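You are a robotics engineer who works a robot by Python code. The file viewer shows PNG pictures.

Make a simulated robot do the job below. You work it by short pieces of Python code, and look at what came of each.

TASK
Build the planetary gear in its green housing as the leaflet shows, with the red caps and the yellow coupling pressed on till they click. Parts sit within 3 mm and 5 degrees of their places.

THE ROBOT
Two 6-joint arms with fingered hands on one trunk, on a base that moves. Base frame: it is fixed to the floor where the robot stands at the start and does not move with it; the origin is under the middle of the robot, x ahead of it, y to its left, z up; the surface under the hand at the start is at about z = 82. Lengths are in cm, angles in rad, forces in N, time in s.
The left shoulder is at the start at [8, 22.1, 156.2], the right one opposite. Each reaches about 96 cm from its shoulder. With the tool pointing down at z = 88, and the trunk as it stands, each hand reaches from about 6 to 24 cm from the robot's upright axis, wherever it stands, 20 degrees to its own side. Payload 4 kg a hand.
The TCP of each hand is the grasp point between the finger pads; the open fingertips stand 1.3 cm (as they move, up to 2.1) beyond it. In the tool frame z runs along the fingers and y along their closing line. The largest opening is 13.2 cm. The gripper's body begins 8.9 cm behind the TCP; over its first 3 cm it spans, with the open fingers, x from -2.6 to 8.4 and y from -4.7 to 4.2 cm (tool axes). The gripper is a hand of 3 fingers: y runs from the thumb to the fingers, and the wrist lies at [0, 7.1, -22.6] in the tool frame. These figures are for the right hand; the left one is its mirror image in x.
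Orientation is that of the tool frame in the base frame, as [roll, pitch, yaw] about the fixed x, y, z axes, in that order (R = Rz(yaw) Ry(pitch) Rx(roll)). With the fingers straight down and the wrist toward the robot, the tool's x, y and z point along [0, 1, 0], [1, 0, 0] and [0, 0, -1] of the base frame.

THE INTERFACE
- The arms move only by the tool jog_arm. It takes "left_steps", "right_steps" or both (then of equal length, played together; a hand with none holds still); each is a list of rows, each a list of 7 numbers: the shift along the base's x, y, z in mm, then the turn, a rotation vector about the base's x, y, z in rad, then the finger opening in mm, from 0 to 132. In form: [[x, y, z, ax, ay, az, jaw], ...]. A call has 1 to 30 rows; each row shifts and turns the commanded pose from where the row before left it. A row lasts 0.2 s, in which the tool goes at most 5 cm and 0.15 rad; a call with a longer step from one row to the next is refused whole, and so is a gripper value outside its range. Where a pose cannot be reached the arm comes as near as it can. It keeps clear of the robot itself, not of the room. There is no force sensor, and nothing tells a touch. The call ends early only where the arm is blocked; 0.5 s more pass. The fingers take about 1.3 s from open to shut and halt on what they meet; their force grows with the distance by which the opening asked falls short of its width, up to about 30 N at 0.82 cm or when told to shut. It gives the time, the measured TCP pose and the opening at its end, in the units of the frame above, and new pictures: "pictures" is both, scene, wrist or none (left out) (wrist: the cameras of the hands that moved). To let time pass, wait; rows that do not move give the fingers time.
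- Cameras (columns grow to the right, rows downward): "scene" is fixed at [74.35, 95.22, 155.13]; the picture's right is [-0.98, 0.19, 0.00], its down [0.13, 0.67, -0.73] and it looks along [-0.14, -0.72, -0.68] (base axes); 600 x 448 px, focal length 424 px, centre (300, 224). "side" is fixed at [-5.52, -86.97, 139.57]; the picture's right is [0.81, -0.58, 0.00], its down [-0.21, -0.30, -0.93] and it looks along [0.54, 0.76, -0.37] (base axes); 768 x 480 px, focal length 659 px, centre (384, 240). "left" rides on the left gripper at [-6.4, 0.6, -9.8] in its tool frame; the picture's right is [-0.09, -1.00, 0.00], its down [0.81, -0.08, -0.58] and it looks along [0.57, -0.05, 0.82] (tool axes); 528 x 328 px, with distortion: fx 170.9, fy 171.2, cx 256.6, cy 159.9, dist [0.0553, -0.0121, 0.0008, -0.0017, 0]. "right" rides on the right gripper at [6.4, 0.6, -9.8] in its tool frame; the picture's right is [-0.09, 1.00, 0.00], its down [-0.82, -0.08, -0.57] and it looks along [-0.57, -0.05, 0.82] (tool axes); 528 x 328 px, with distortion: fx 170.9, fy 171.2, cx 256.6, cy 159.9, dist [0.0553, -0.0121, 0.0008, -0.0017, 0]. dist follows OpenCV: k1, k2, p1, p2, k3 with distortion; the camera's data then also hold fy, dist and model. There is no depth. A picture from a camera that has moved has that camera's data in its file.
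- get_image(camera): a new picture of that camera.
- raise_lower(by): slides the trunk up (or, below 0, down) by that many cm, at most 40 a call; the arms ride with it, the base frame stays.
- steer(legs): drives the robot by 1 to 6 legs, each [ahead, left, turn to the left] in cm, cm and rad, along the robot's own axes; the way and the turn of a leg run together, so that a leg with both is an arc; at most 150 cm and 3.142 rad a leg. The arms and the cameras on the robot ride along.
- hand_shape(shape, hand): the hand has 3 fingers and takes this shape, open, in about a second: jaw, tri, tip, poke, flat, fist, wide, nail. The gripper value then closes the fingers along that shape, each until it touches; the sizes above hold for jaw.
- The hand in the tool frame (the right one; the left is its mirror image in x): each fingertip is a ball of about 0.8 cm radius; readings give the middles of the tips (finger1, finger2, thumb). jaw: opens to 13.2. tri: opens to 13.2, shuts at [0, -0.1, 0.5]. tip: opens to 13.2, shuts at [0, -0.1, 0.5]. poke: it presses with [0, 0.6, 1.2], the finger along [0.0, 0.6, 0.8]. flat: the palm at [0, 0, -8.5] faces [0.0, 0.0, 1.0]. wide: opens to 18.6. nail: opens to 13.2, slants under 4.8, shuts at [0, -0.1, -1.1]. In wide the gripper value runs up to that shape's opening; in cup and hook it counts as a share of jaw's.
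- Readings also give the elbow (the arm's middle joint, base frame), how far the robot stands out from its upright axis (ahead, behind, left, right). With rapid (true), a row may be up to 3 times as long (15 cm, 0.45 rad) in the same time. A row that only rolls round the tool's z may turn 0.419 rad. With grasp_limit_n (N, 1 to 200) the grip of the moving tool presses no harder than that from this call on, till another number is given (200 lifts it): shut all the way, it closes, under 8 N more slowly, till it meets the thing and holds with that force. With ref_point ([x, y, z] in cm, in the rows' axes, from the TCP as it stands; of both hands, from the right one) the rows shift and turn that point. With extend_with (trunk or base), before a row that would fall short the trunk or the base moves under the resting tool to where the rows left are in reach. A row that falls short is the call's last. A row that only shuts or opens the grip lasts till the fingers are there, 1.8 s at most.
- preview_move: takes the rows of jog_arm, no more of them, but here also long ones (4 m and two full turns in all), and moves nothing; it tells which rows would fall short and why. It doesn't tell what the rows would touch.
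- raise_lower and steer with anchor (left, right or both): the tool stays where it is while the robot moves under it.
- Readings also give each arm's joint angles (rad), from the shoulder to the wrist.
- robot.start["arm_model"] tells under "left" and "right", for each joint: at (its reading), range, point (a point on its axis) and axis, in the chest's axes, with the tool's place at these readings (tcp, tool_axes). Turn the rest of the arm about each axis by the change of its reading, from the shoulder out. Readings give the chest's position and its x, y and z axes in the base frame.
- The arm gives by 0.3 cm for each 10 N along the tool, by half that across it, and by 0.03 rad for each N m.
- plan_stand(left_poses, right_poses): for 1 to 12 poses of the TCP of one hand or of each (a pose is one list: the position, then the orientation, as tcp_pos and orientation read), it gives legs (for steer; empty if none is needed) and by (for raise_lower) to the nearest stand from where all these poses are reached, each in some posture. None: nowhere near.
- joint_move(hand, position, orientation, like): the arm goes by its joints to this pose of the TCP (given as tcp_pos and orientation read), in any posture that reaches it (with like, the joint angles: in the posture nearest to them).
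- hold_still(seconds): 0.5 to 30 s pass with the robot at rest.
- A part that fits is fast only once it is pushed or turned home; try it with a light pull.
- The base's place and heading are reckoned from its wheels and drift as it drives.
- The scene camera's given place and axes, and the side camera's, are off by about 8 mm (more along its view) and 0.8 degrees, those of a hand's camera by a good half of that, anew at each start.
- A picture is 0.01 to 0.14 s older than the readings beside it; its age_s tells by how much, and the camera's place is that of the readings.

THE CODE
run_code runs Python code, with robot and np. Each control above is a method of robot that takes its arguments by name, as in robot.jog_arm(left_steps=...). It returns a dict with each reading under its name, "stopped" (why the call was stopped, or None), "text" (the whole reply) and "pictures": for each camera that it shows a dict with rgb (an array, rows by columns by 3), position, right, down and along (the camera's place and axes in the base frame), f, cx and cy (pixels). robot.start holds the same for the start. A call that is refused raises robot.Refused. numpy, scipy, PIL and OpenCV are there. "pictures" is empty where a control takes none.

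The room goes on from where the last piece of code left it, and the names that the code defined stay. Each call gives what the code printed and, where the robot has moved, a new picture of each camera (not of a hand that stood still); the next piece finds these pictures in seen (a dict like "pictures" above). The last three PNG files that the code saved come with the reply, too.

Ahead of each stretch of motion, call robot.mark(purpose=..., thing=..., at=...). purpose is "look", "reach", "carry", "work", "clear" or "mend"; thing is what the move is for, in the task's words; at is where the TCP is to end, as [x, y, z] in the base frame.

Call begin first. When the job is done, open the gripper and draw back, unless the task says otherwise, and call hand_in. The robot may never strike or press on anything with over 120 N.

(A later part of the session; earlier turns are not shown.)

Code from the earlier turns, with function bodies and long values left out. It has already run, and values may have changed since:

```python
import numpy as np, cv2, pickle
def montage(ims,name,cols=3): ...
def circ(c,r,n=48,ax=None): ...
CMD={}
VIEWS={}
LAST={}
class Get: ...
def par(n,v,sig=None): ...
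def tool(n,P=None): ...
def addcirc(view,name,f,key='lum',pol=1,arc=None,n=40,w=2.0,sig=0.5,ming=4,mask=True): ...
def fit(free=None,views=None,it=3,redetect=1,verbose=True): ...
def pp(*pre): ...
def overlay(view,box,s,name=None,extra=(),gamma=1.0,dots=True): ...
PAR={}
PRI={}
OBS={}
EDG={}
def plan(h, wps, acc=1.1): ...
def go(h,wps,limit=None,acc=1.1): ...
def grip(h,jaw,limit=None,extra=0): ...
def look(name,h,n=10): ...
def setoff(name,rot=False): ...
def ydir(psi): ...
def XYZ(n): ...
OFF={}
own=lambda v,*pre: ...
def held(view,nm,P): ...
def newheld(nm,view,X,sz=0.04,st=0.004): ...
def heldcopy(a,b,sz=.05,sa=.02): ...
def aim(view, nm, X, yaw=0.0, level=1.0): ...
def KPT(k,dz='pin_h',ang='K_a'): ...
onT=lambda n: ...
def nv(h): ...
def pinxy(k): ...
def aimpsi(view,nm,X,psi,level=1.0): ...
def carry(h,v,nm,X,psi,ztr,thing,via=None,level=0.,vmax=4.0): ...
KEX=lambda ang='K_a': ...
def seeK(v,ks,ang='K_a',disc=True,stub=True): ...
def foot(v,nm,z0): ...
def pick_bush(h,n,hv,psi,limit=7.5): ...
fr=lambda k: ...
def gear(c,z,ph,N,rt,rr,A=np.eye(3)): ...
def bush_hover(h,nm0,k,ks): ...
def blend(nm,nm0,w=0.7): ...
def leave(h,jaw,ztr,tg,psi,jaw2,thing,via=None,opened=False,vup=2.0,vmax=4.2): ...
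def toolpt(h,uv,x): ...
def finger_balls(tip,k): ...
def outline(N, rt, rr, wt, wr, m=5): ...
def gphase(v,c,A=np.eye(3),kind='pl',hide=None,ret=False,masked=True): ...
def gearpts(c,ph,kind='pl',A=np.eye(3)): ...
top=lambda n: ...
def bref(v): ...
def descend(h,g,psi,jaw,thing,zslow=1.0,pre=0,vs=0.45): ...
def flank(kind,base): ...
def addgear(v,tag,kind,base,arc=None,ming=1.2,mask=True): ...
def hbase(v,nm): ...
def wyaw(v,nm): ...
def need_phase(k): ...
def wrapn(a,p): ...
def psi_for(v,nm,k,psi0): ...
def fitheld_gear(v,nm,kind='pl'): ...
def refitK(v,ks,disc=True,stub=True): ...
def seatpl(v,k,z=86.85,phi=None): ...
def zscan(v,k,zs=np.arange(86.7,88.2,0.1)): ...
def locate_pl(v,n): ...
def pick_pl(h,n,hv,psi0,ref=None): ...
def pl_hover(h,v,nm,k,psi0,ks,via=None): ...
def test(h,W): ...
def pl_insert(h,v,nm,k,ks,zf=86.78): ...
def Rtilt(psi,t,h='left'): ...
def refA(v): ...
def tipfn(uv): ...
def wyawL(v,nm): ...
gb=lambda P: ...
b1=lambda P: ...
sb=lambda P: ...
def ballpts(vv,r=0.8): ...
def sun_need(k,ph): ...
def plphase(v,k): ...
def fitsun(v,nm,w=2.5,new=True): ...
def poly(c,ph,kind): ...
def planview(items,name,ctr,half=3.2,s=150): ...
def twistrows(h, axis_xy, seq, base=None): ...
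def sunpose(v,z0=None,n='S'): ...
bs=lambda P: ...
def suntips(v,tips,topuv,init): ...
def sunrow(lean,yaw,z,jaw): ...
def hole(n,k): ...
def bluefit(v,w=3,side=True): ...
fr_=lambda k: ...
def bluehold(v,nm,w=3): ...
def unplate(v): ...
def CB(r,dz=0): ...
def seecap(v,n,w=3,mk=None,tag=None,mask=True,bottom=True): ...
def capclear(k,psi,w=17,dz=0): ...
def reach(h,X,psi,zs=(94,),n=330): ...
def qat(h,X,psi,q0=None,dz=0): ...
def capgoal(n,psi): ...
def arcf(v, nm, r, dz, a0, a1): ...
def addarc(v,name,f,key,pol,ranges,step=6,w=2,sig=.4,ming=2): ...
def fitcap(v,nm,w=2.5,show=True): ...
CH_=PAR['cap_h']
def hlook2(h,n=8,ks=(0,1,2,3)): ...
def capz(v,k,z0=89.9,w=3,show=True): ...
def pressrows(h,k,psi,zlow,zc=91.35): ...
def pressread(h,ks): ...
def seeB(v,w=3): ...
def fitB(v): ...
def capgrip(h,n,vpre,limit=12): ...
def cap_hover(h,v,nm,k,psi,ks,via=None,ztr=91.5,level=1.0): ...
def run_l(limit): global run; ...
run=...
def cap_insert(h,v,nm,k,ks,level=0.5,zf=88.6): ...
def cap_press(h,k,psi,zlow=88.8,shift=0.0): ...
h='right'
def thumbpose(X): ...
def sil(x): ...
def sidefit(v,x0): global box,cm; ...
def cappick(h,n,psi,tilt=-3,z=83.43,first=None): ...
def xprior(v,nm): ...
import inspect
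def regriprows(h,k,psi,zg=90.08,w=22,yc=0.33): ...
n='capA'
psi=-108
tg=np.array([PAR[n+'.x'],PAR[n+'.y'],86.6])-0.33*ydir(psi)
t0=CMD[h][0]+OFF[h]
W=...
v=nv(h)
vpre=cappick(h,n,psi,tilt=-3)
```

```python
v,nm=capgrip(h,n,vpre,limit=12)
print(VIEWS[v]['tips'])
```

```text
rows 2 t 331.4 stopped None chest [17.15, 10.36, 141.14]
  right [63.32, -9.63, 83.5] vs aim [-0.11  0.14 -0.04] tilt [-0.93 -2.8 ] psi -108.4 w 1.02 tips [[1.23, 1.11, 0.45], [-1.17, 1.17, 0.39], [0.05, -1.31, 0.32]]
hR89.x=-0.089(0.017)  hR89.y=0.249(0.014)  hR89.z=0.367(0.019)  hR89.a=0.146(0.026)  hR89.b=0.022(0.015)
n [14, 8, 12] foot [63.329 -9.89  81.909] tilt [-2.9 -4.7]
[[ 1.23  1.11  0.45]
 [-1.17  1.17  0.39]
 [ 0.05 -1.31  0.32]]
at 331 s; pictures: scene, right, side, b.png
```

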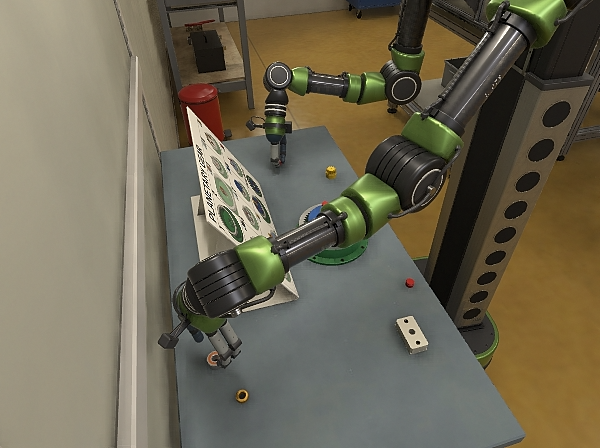

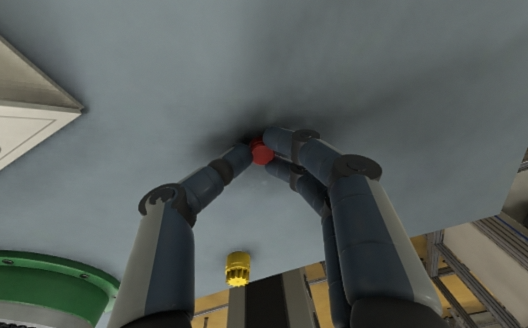

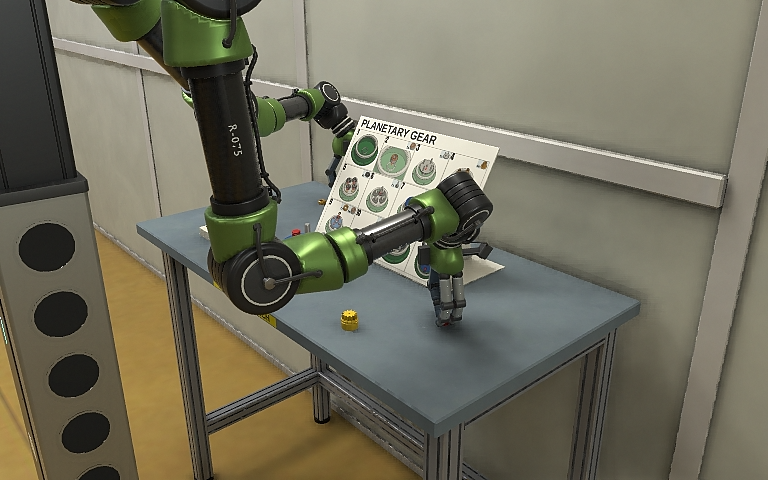

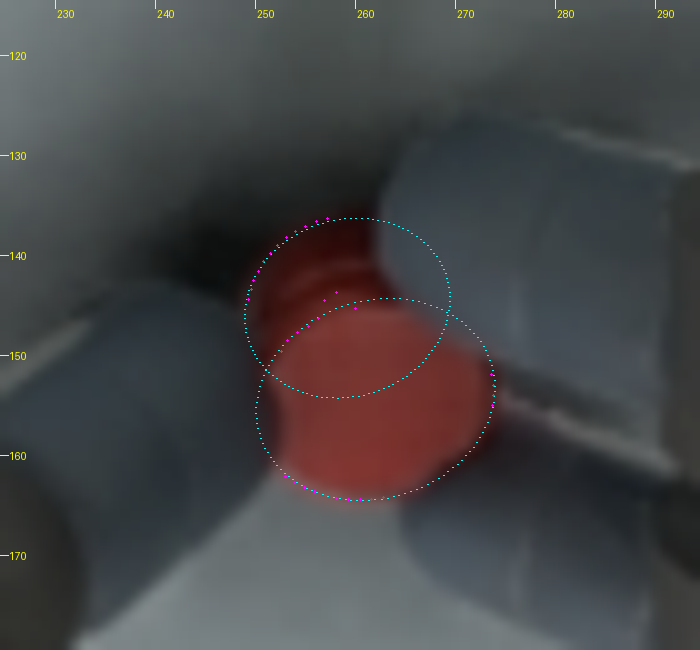

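```python
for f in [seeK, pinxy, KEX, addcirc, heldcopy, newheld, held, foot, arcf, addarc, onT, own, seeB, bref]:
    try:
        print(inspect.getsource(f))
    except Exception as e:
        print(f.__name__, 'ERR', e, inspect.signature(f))
P=pinxy(0)
for ps in (-75,-82,-88):
    W=[dict(aimpsi(v,nm,[63.3,-9.9,92.8],-108,0),v=4),dict(aimpsi(v,nm,[P[0],P[1],92.8],ps,1),v=4),dict(aimpsi(v,nm,[P[0],P[1],89.9],ps,1),v=4)]
    print(ps,test(h,W),capclear(0,ps,19.5))
```

```text
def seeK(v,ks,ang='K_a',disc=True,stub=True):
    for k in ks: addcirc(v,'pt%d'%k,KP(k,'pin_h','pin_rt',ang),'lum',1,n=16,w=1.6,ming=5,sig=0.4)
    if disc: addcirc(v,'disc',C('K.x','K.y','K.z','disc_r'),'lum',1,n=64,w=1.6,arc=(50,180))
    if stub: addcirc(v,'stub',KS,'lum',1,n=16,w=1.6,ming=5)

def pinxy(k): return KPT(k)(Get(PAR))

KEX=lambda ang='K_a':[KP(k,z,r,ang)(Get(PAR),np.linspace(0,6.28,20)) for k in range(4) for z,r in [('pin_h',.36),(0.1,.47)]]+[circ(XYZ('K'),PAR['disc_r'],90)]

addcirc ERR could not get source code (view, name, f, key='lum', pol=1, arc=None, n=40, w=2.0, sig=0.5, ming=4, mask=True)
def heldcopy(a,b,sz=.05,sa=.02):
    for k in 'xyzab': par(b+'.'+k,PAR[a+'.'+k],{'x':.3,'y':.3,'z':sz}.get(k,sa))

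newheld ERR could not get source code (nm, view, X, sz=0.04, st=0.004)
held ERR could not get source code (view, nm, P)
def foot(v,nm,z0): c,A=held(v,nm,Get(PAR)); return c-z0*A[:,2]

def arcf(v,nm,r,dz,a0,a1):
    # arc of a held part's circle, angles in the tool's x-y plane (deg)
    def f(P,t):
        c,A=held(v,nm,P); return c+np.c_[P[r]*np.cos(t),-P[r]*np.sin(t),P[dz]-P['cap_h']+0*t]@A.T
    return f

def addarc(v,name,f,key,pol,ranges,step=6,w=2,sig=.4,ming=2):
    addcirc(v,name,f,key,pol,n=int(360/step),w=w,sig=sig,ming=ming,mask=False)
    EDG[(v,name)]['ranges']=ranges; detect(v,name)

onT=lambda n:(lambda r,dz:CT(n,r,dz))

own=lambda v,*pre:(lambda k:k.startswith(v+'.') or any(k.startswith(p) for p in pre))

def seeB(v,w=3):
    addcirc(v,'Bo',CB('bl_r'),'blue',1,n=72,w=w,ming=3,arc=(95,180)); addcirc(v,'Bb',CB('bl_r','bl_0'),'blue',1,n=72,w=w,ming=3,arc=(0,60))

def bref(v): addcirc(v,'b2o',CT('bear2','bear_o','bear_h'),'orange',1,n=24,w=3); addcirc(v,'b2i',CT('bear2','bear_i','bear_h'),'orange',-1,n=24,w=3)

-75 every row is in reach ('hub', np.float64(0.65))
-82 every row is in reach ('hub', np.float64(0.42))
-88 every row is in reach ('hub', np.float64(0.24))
at 331 s; pictures: scene, side
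```

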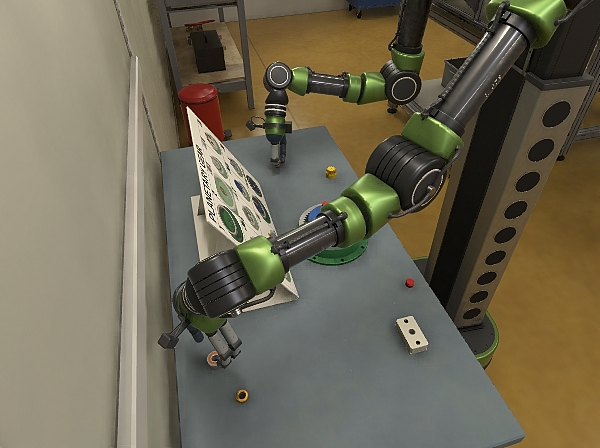

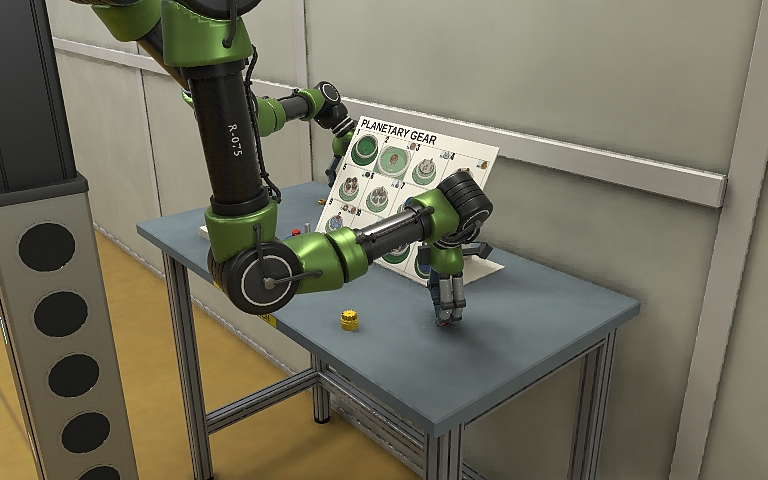

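```python
OFF[h]=np.array([0.33,0.24,0.08])
k=0; psi=-75; P=pinxy(k)
PAR[nm+'.a']=0.125
carry(h,v,nm,[P[0],P[1],P[2]+0.6+CH_],psi,91.5+CH_,'red cap',level=1.0,vmax=4.4)
nm0=nm; v=hlook2(h,10); nm='h'+v; heldcopy(nm0,nm,0.06,0.04); print('xprior',xprior(v,nm)); fitcap(v,nm)
print('foot - pin',foot(v,nm,CH_)-pinxy(k))
montage([overlay(v,(230,110,295,180),10,None,KEX()[:8],gamma=.8),overlay(v,(165,50,355,225),4,None,KEX()[:8:2],gamma=.8,dots=False)],'a.png',2)
```

```text
rows 19 t 335.6 stopped None chest [17.08, 10.49, 141.02]
  right [59.51, 24.98, 91.63] vs aim [-0.05  0.18 -0.02] tilt [ 0.59 -7.45] psi -74.8 w 1.04 tips [[1.23, 1.11, 0.45], [-1.31, 0.95, 0.45], [0.05, -1.31, 0.32]]
R90 tool [59.464 24.995 91.652] psi -74.78 tilt [ 0.61 -7.43] OFF [0.236 0.43  0.083] rot off [-0.24 -0.02  0.05]
xprior 0.053369394396007463
hR90.x=0.003(0.031)  hR90.y=0.231(0.015)  hR90.z=0.305(0.041)  hR90.a=0.111(0.026)  hR90.b=0.007(0.030)
n [14, 2, 12] foot [59.516 24.707 90.095] tilt [0.7 1.2]
foot - pin [-0.025  0.211  0.661]
at 336 s; pictures: scene, right, side, a.png
```

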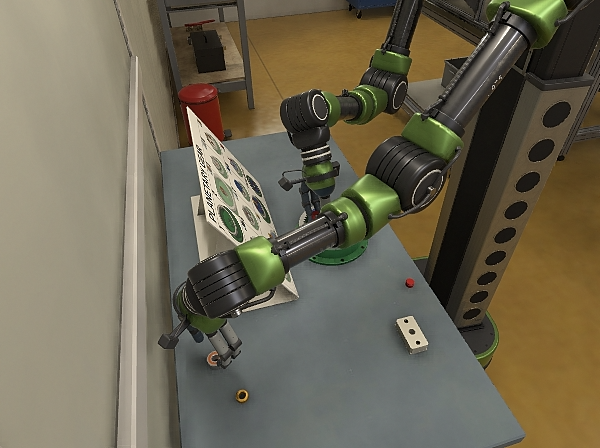

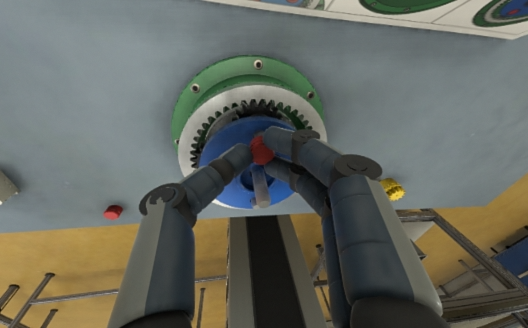

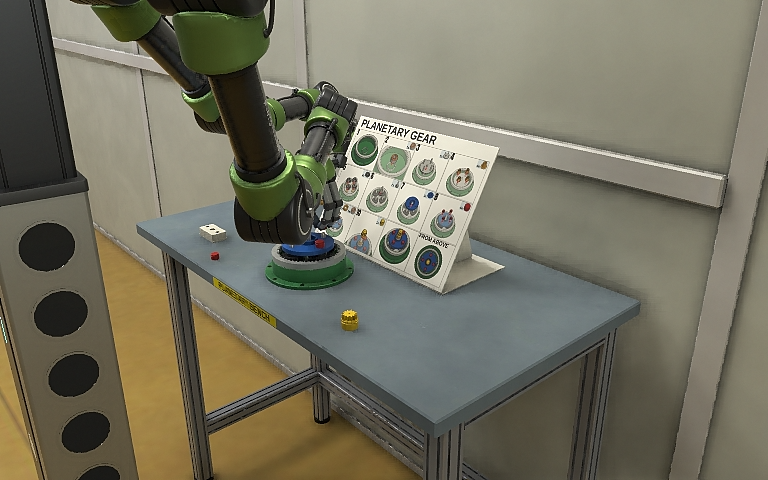

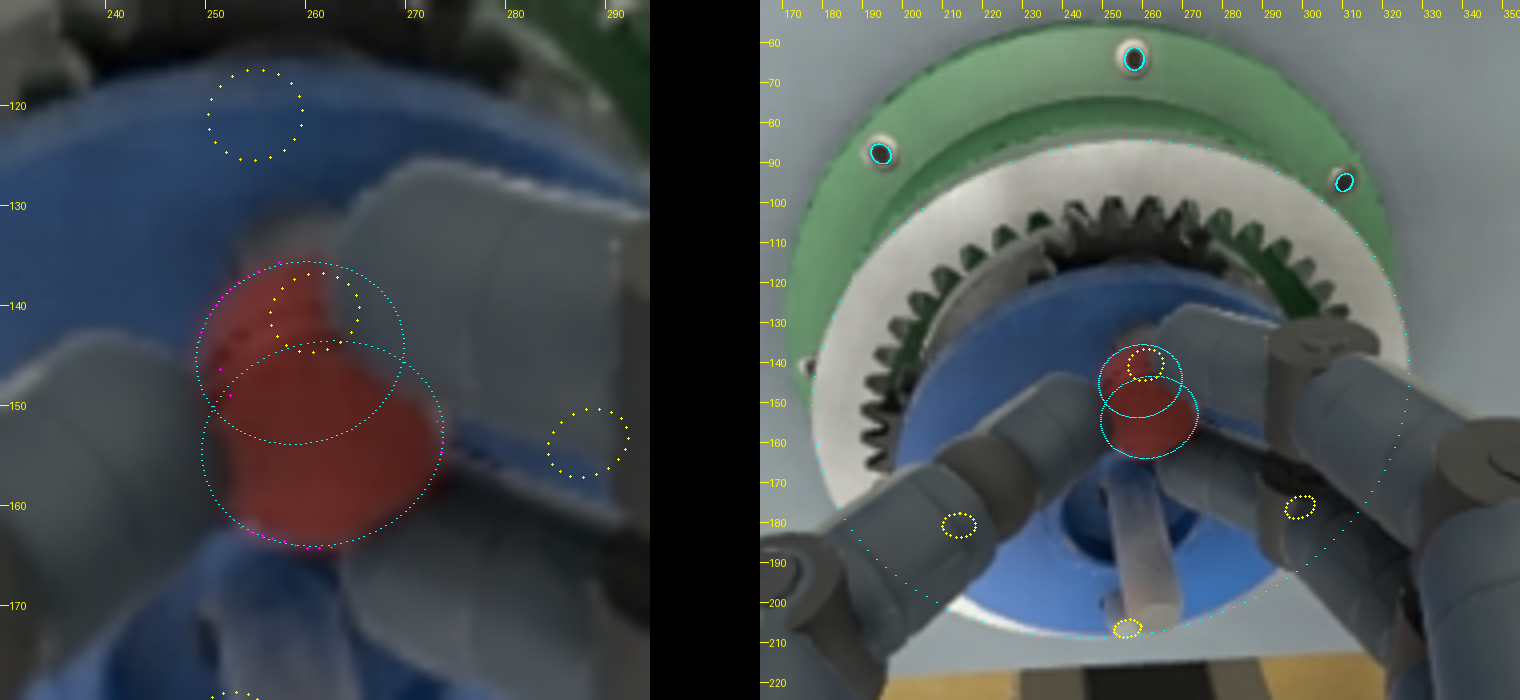

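```python
ex=[circ(pinxy(q)*[1,1,0]+[0,0,z],r_,30) for q in (0,2) for z,r_ in ((88.52,.48),(89.43,.36))]
montage([overlay(v,(243,122,273,152),22,None,ex,gamma=.7,dots=False),overlay(v,(243,188,273,218),22,None,ex,gamma=.9,dots=False), overlay('R79',(243,122,273,152),22,None,None,gamma=.7,dots=False)],'a.png',3)
print(PAR['pin_rt'])
```

```text
Traceback (most recent call last):
  File "code189", line 2, in <module>
    montage([overlay(v,(243,122,273,152),22,None,ex,gamma=.7,dots=False),overlay(v,(243,188,273,218),22,None,ex,gamma=.9,dots=False), overlay('R79',(243,122,273,152),22,None,None,gamma=.7,dots=False)],'a.png',3)
                                                                                                                                      ~~~~~~~^^^^^^^^^^^^^^^^^^^^^^^^^^^^^^^^^^^^^^^^^^^^^^^^^^^^^^^^^^
TypeError: 'NoneType' object is not iterable
at 336 s; pictures: none, as the robot has not moved
```

```python
montage([overlay(v,(243,122,273,152),22,None,ex,gamma=.7,dots=False),overlay(v,(243,188,273,218),22,None,ex,gamma=.9,dots=False)],'a.png',2)
print(PAR['pin_rt'])
```

```text
0.3548660598930389
at 336 s; pictures: a.png
```

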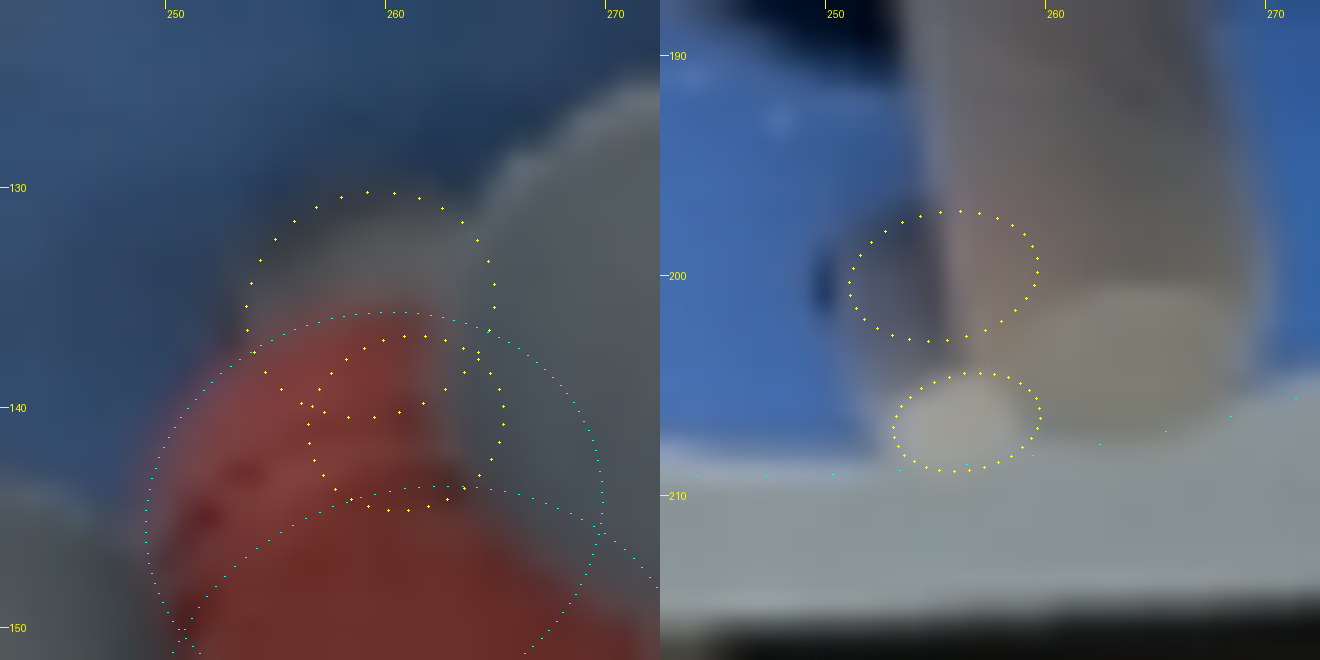

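```python
PAR['K.y']+=0.05
P=pinxy(k); c,A=held(v,nm,Get(PAR)); d=A[:,2]*CH_*[1,1,0]*0.6
W=[dict(aim(v,nm,np.array([P[0],P[1],89.75+CH_])+d,0,0.4),v=0.4),dict(aim(v,nm,np.array([P[0],P[1],89.5+CH_])+d,0,0.4),v=0.25),dict(aim(v,nm,np.array([P[0],P[1],88.62+CH_])+d*.6,0,0.4),v=0.3)]
r=go(h,W)
o=OFF[h].copy(); nm0=nm; v=hlook2(h,8); print('give',OFF[h]-o); nm='h'+v; heldcopy(nm0,nm,0.15,0.04); PRI[nm+'.x']=(PAR[nm+'.x'],0.04); fitcap(v,nm); OFF[h]=o
print('foot - pin',foot(v,nm,CH_)-pinxy(k))
montage([overlay(v,(230,110,295,180),10,None,gamma=.8),overlay(v,(165,50,355,225),4,None,KEX()[:8:2],gamma=.8,dots=False)],'a.png',2)
```

```text
rows 6 t 337.2 stopped None chest [17.06, 10.5, 141.02]
  right [59.59, 24.82, 90.1] vs aim [ 0.11  0.01 -0.08] tilt [ 0.66 -7.08] psi -74.8 w 1.04 tips [[1.23, 1.11, 0.45], [-1.19, 1.01, 0.44], [0.05, -1.31, 0.32]]
R91 tool [59.506 24.754 90.184] psi -74.79 tilt [ 0.65 -7.04] OFF [0.264 0.369 0.088] rot off [-0.32  0.2   0.06]
give [ 0.028 -0.06   0.005]
hR91.x=0.053(0.031)  hR91.y=0.193(0.014)  hR91.z=0.261(0.051)  hR91.a=0.086(0.025)  hR91.b=-0.051(0.020)
n [14, 7, 12] foot [59.533 24.483 88.668] tilt [3.5 3. ]
foot - pin [-0.008 -0.064 -0.767]
at 337 s; pictures: scene, right, side, a.png
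```

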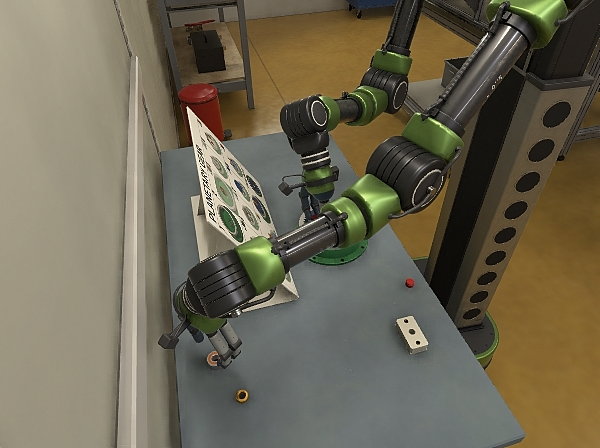

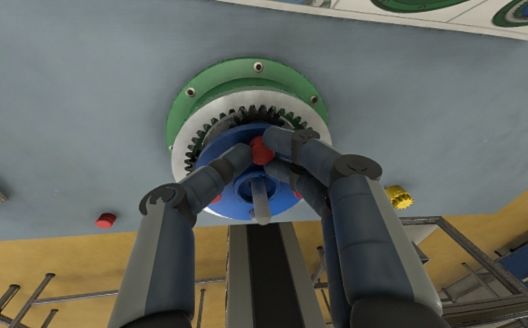

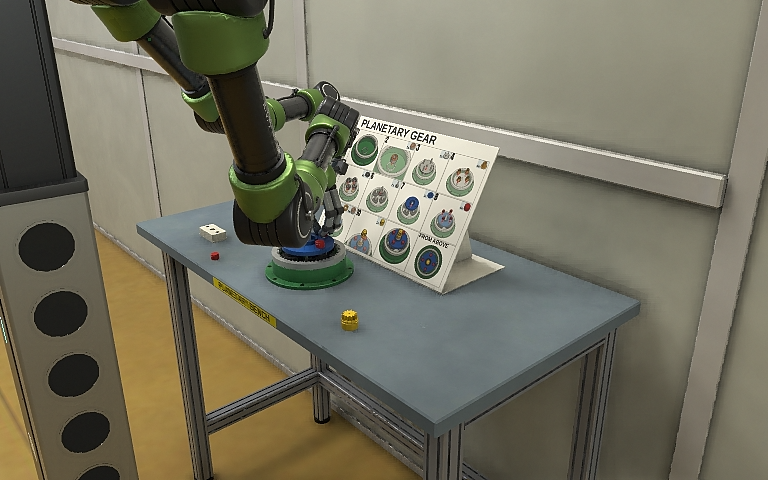

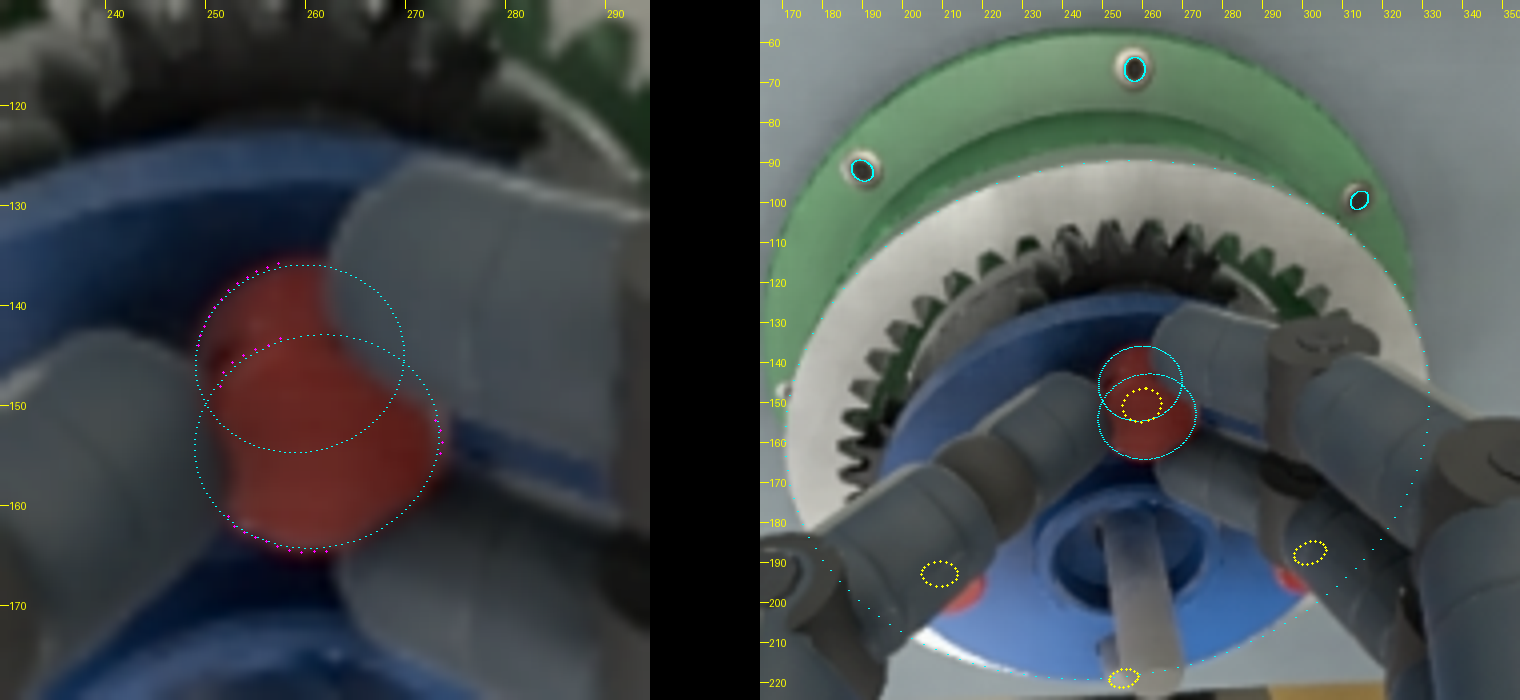

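```python
def cap_release(h,k,psi,w=21):
    P=pinxy(k); t0=CMD[h][0]+OFF[h]
    robot.mark(purpose='work',thing='red cap',at=[float(P[0]),float(P[1]),90.2])
    r=grip(h,w)
    o=OFF[h].copy(); v=hlook2(h,6); print('give',OFF[h]-o); OFF[h]=o
    z=capz(v,k); im=overlay(v,(225,110,300,185),9,None,gamma=.8)
    assert z<90.15 and r[h+'_width']>1.7
    g=np.array([P[0],P[1],0])+0.2*ydir(psi)
    p1=plan(h,[dict(p=[t0[0],t0[1],91.65],v=1.0,r=0.3),dict(p=g+[0,0,91.95],psi=psi,jaw=12,v=1.0)])
    r=run({h:p1+[(p1[-1][0],p1[-1][1],0)]},limit=30)
    v=hlook2(h,8)
    montage([im,overlay(v,(185,70,335,220),4.5,None,KEX()[:8:2],gamma=.8,dots=False)],'a.png',2)
    return v
v=cap_release(h,k,psi)
```

```text
rows 1 t 338.4 stopped None chest [17.08, 10.48, 141.01]
  right [59.62, 24.78, 90.06] vs aim [ 0.14 -0.03 -0.12] tilt [ 0.66 -7.08] psi -74.8 w 2.12 tips [[1.19, 1.59, 0.52], [-1.21, 1.56, 0.48], [0.0, -1.9, 0.28]]
R92 tool [59.533 24.716 90.138] psi -74.79 tilt [ 0.65 -7.02] OFF [0.291 0.331 0.042] rot off [-0.31  0.2   0.06]
give [ 0.055 -0.099 -0.041]
C0 off [ 0.03 -0.03] top 89.92 (0.03) foot 88.63 [14, 8, 11]
rows 7 t 341.1 stopped None chest [17.08, 10.47, 141.02]
  right [59.58, 24.11, 92.07] vs aim [-0.01 -0.24  0.12] tilt [ 0.04 -0.14] psi -75.4 w 0.0 tips [[1.24, 0.03, 0.26], [-1.15, 0.15, 0.26], [-0.09, 0.15, 0.01]]
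R93 tool [59.589 24.216 92.028] psi -75.35 tilt [ 0.11 -0.09] OFF [0.233 0.292 0.161] rot off [-0.14 -0.11 -0.05]
at 341 s; pictures: scene, right, side, a.png
```

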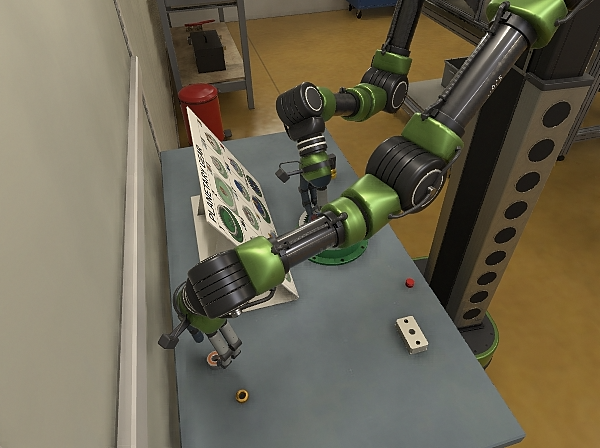

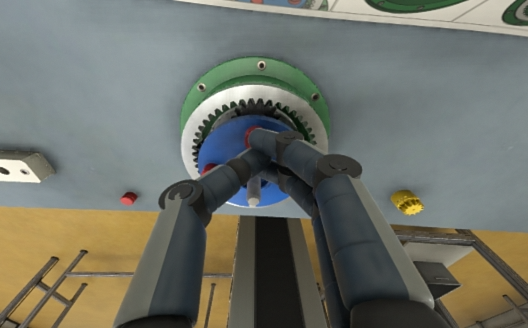

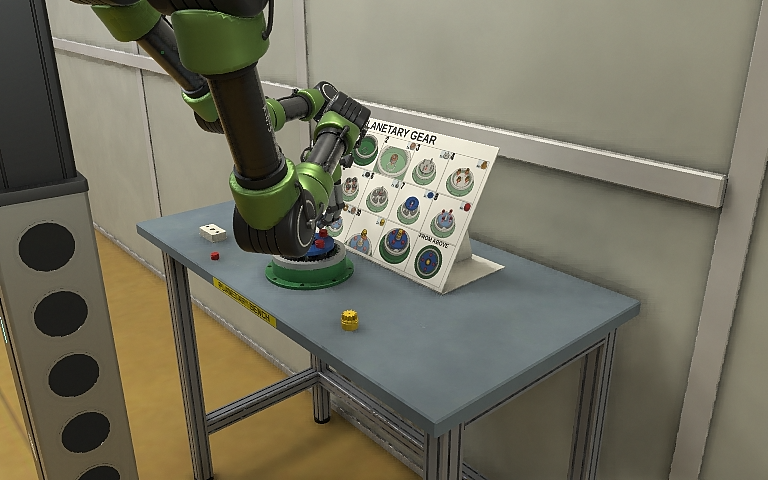

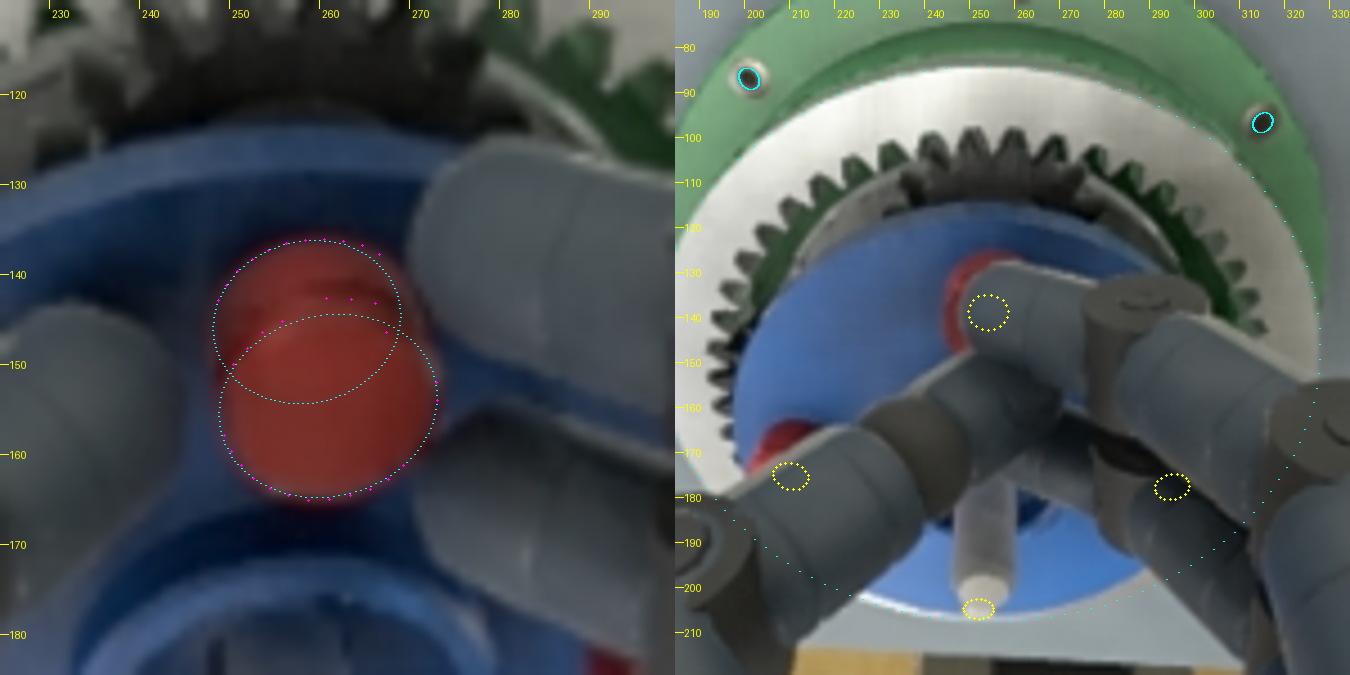

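```python
def cap_push(h,k,psi,yc=0.1,zlow=88.95):
    P=pinxy(k); g=np.array([P[0],P[1],0])+yc*ydir(psi)
    r=go(h,[dict(p=g+[0,0,91.2],v=0.5),dict(p=g+[0,0,zlow],v=0.4)],limit=30)
    o=OFF[h].copy(); v=hlook2(h,5); d=OFF[h]-o; OFF[h]=o; print('give',d,'force about %.0f N'%(d[2]/0.03)); fitB(v)
    overlay(v,(175,60,345,225),6,'a.png',KEX()[:8:2],gamma=.8,dots=False); return v
OFF[h]=np.array([0.26,0.33,0.09])
v=cap_push(h,k,psi)
```

```text
rows 8 t 343.1 stopped None chest [16.88, 10.32, 141.04]
  right [59.83, 24.48, 90.13] vs aim [0.26 0.03 1.18] tilt [0.54 0.41] psi -75.4 w 0.0 tips [[1.27, -0.8, -0.18], [-1.18, -0.75, -0.13], [-0.06, 0.76, -0.4]]
R94 tool [59.859 24.55  90.159] psi -75.41 tilt [0.63 0.38] OFF [0.553 0.43  1.299] rot off [ 0.33 -0.63 -0.11]
give [0.293 0.1   1.209] force about 40 N
plate [ 0.26  0.14 88.49] tilt [4.3 0.2]
at 343 s; pictures: scene, right, side, a.png
```

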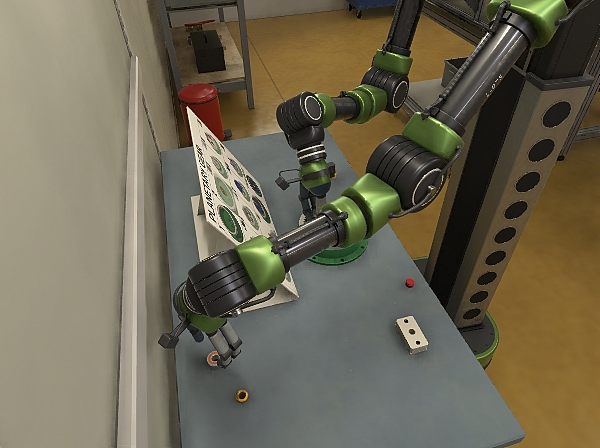

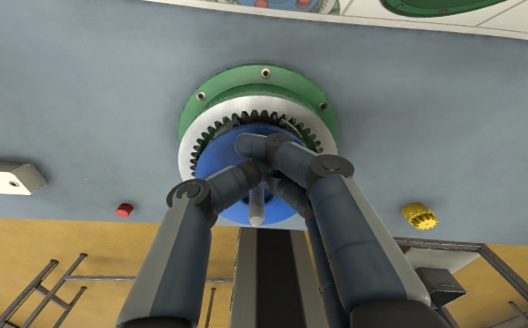

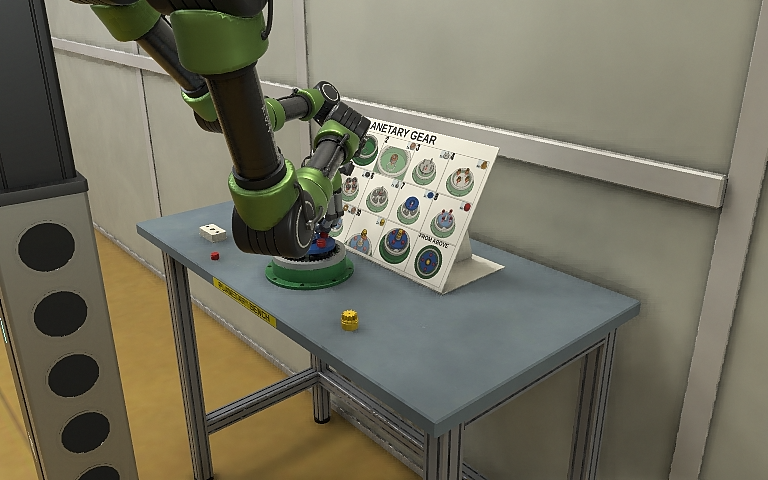

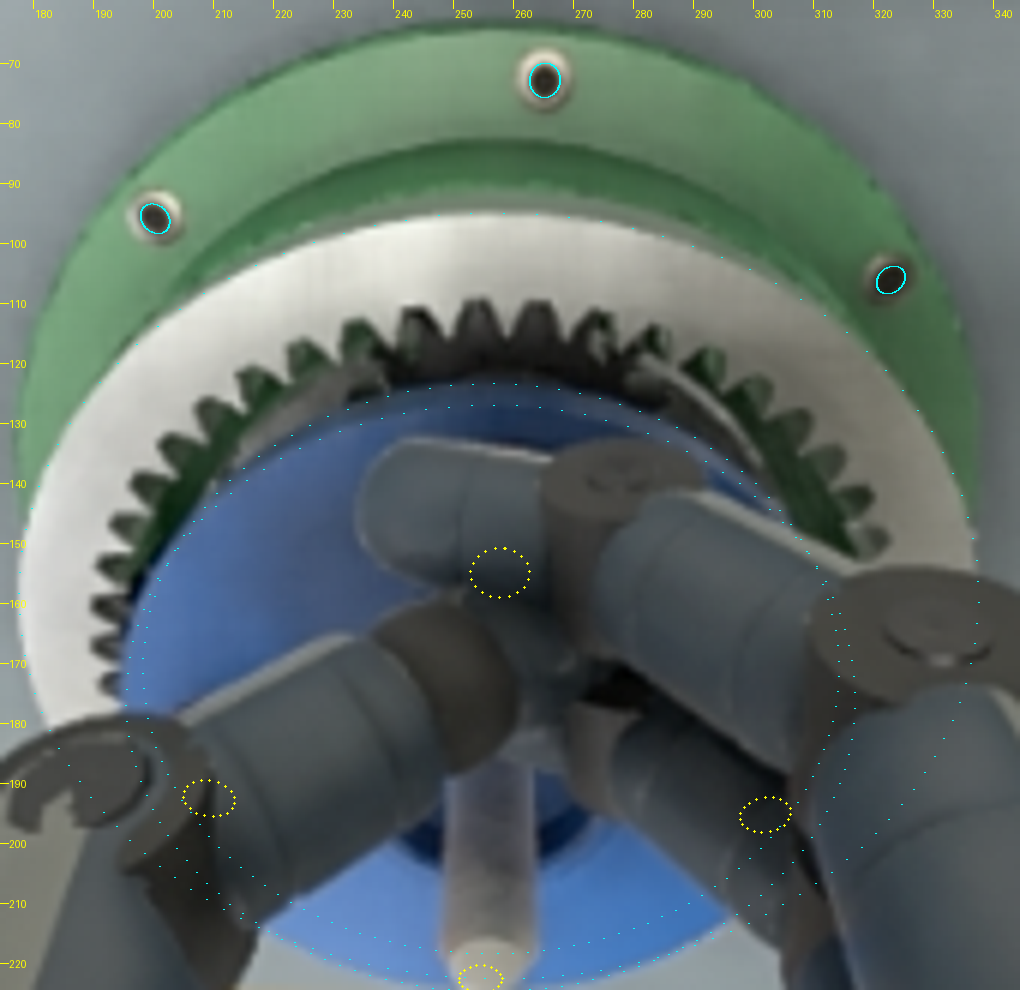

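```python
def capK(v,ks,w=3,z=89.84):
    # carrier pose from the caps that are on
    for q in [q for q in OBS if q[1].startswith('KC') or (q[0]!=v and q[1].startswith('pt') and q[0] not in('L0','L1','Ls'))]: OBS.pop(q); EDG.pop(q,None)
    PRI['K.x']=(PAR['seat.x']+0.02,0.05); PRI['K.y']=(PAR['seat.y']+0.03,0.05); PRI['K_a']=(PAR['K_a'],0.05)
    for k_ in ks:
        par('KC%d.z'%k_,z,0.06)
        def mk(r,dz,k_=k_):
            def f(P,t):
                c=KPT(k_)(P); return np.c_[c[0]+P[r]*np.cos(t),c[1]+P[r]*np.sin(t),P['KC%d.z'%k_]+P[dz]-P['cap_h']+0*t]
            return f
        seecap(v,None,w,mk=mk,tag='KC%d'%k_,mask=True,bottom=True)
    fit(own('KC','K.x','K.y','K_a'),[v],redetect=3,verbose=0)
    print('K',(XYZ('K')-XYZ('seat')).round(2),'angle %.2f'%np.degrees(PAR['K_a']),[(k_,round(PAR['KC%d.z'%k_],2),[len(OBS[(v,'KC%d'%k_+q)]['uv']) if (v,'KC%d'%k_+q) in OBS else 0 for q in 'tnb']) for k_ in ks])
rows,g=regriprows(h,k,psi,90.08,22,0.3)
robot.mark(purpose='work',thing='red cap',at=list(map(float,g)))
r=run({h:rows},limit=30)
v=hlook2(h,8); fitB(v); capK(v,[0])
print(np.array(tool(v)[0])-g)
montage([overlay(v,(215,100,295,180),9,None,gamma=.8),overlay(v,(165,50,355,225),4,None,KEX()[:8:2],gamma=.8,dots=False)],'a.png',2)
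```

```text
rows 7 t 346.5 stopped None chest [17.1, 10.46, 141.07]
  right [59.46, 24.72, 91.57] vs aim [-0.   -0.12 -0.03] tilt [ 0.16 -0.17] psi -75.4 w 2.21 tips [[1.26, 1.91, 0.49], [-1.18, 1.77, 0.51], [-0.06, -2.04, 0.4]]
R95 tool [59.421 24.838 91.668] psi -75.39 tilt [ 0.16 -0.07] OFF [0.218 0.331 0.158] rot off [-0.12 -0.16 -0.09]
plate [ 0.03  0.07 88.51] tilt [-0.5 -0.7]
K [0.02 0.03 2.1 ] angle 8.22 [(0, 89.84, [16, 5, 11])]
[-0.042  0.001  1.588]
at 347 s; pictures: scene, right, side, a.png
```

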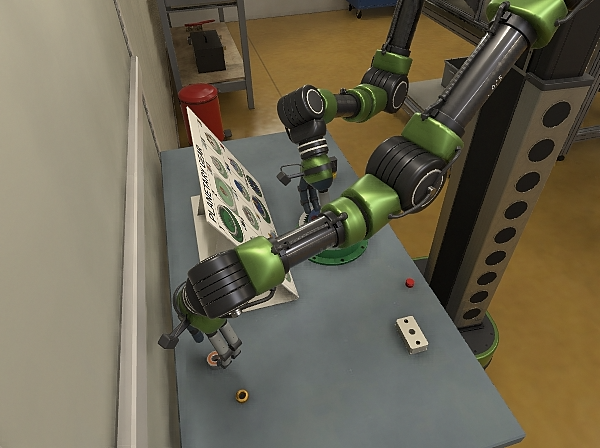

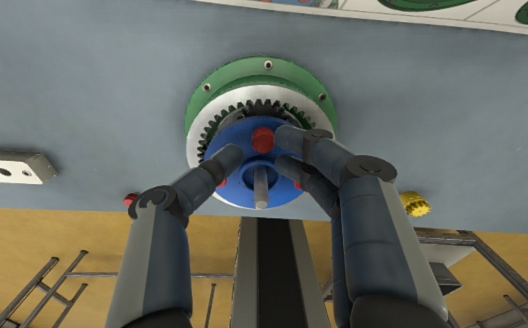

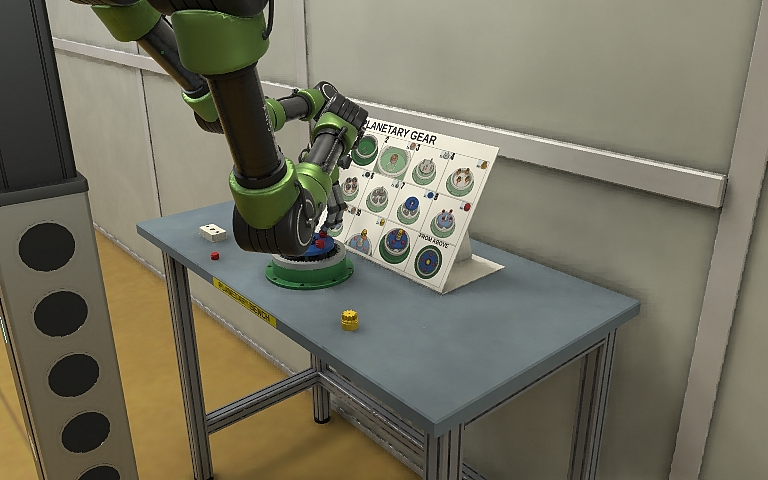

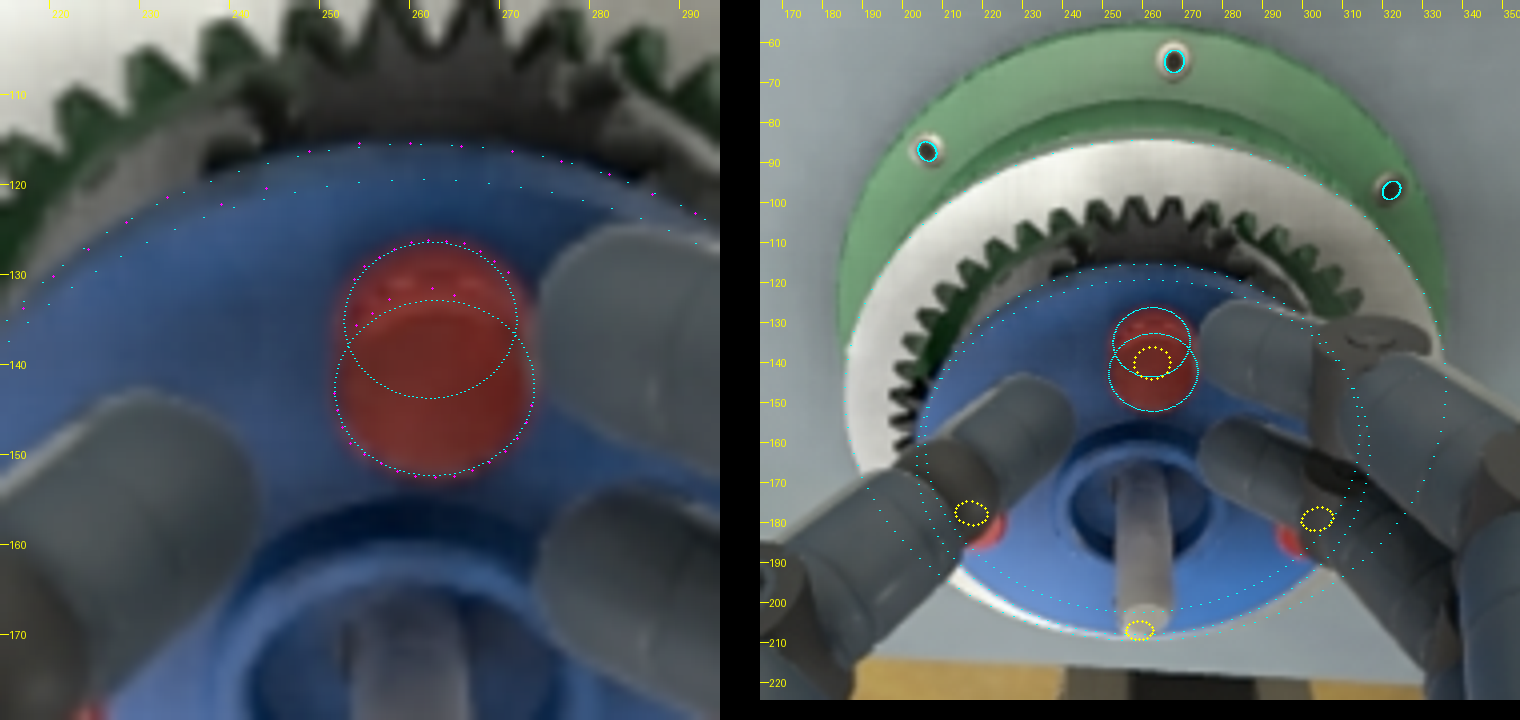

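```python
def cap_pull(h,k,psi,yc=0.25,zg=90.08,dxy=(0,0)):
    P=pinxy(k); g=np.array([P[0],P[1],zg])-yc*ydir(psi)
    robot.mark(purpose='work',thing='red cap',at=list(map(float,g+[0,0,0.4])))
    OFF[h][2]=0.1
    r=go(h,[dict(p=g,v=0.7)])
    r=grip(h,0,5,extra=1)
    o=OFF[h].copy(); v=hlook2(h,8); print('give',OFF[h]-o); o=OFF[h].copy(); fitB(v); capK(v,[k]); va=v
    r=go(h,[dict(d=[dxy[0],dxy[1],0.45],v=0.25)])
    v=hlook2(h,8); print('give',OFF[h]-o); OFF[h]=o; fitB(v); capK(v,[k]); capz(v,k)
    montage([overlay(q,(185,70,335,220),5,None,KEX()[:8:2],gamma=.8,dots=False) for q in (va,v)],'a.png',2); return v
v=cap_pull(h,k,psi,0.12)
```

```text
rows 3 t 347.6 stopped None chest [17.11, 10.44, 141.07]
  right [59.59, 24.61, 90.17] vs aim [ 0.07 -0.02  0.09] tilt [ 0.13 -0.06] psi -75.4 w 2.21 tips [[1.26, 1.91, 0.49], [-1.18, 1.77, 0.51], [-0.06, -2.04, 0.4]]
rows 2 t 348.9 stopped None chest [17.1, 10.46, 141.07]
  right [59.57, 24.61, 90.15] vs aim [ 0.05 -0.02  0.07] tilt [ 0.16 -0.17] psi -75.4 w 0.88 tips [[1.24, 0.83, 0.67], [-1.25, 1.1, 0.62], [0.05, -1.67, 0.39]]
R96 tool [59.648 24.623 90.063] psi -75.37 tilt [ 0.18 -0.14] OFF [0.348 0.325 0.083] rot off [-0.19 -0.18 -0.07]
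give [ 0.129 -0.006 -0.017]
plate [ 0.02  0.08 88.47] tilt [ 0.3 -0.5]
K [0.02 0.03 2.1 ] angle 8.95 [(0, 89.84, [8, 4, 4])]
rows 2 t 349.9 stopped None chest [17.13, 10.46, 141.06]
  right [59.55, 24.4, 90.28] vs aim [-0.1  -0.22 -0.23] tilt [ 0.05 -0.2 ] psi -75.4 w 0.82 tips [[1.18, 0.9, 0.45], [-1.25, 1.1, 0.62], [0.05, -1.67, 0.39]]
R97 tool [59.532 24.548 90.322] psi -75.36 tilt [ 0.07 -0.18] OFF [ 0.232  0.25  -0.108] rot off [-0.23 -0.07 -0.06]
give [-0.116 -0.075 -0.191]
plate [-0.09  0.08 88.48] tilt [-0.9 -0.6]
K [-0.13  0.01  2.1 ] angle 8.51 [(0, 89.84, [8, 4, 5])]
C0 off [ 0.01 -0.  ] top 89.89 (0.04) foot 88.60 [8, 3, 5]
at 350 s; pictures: scene, right, side, a.png
```

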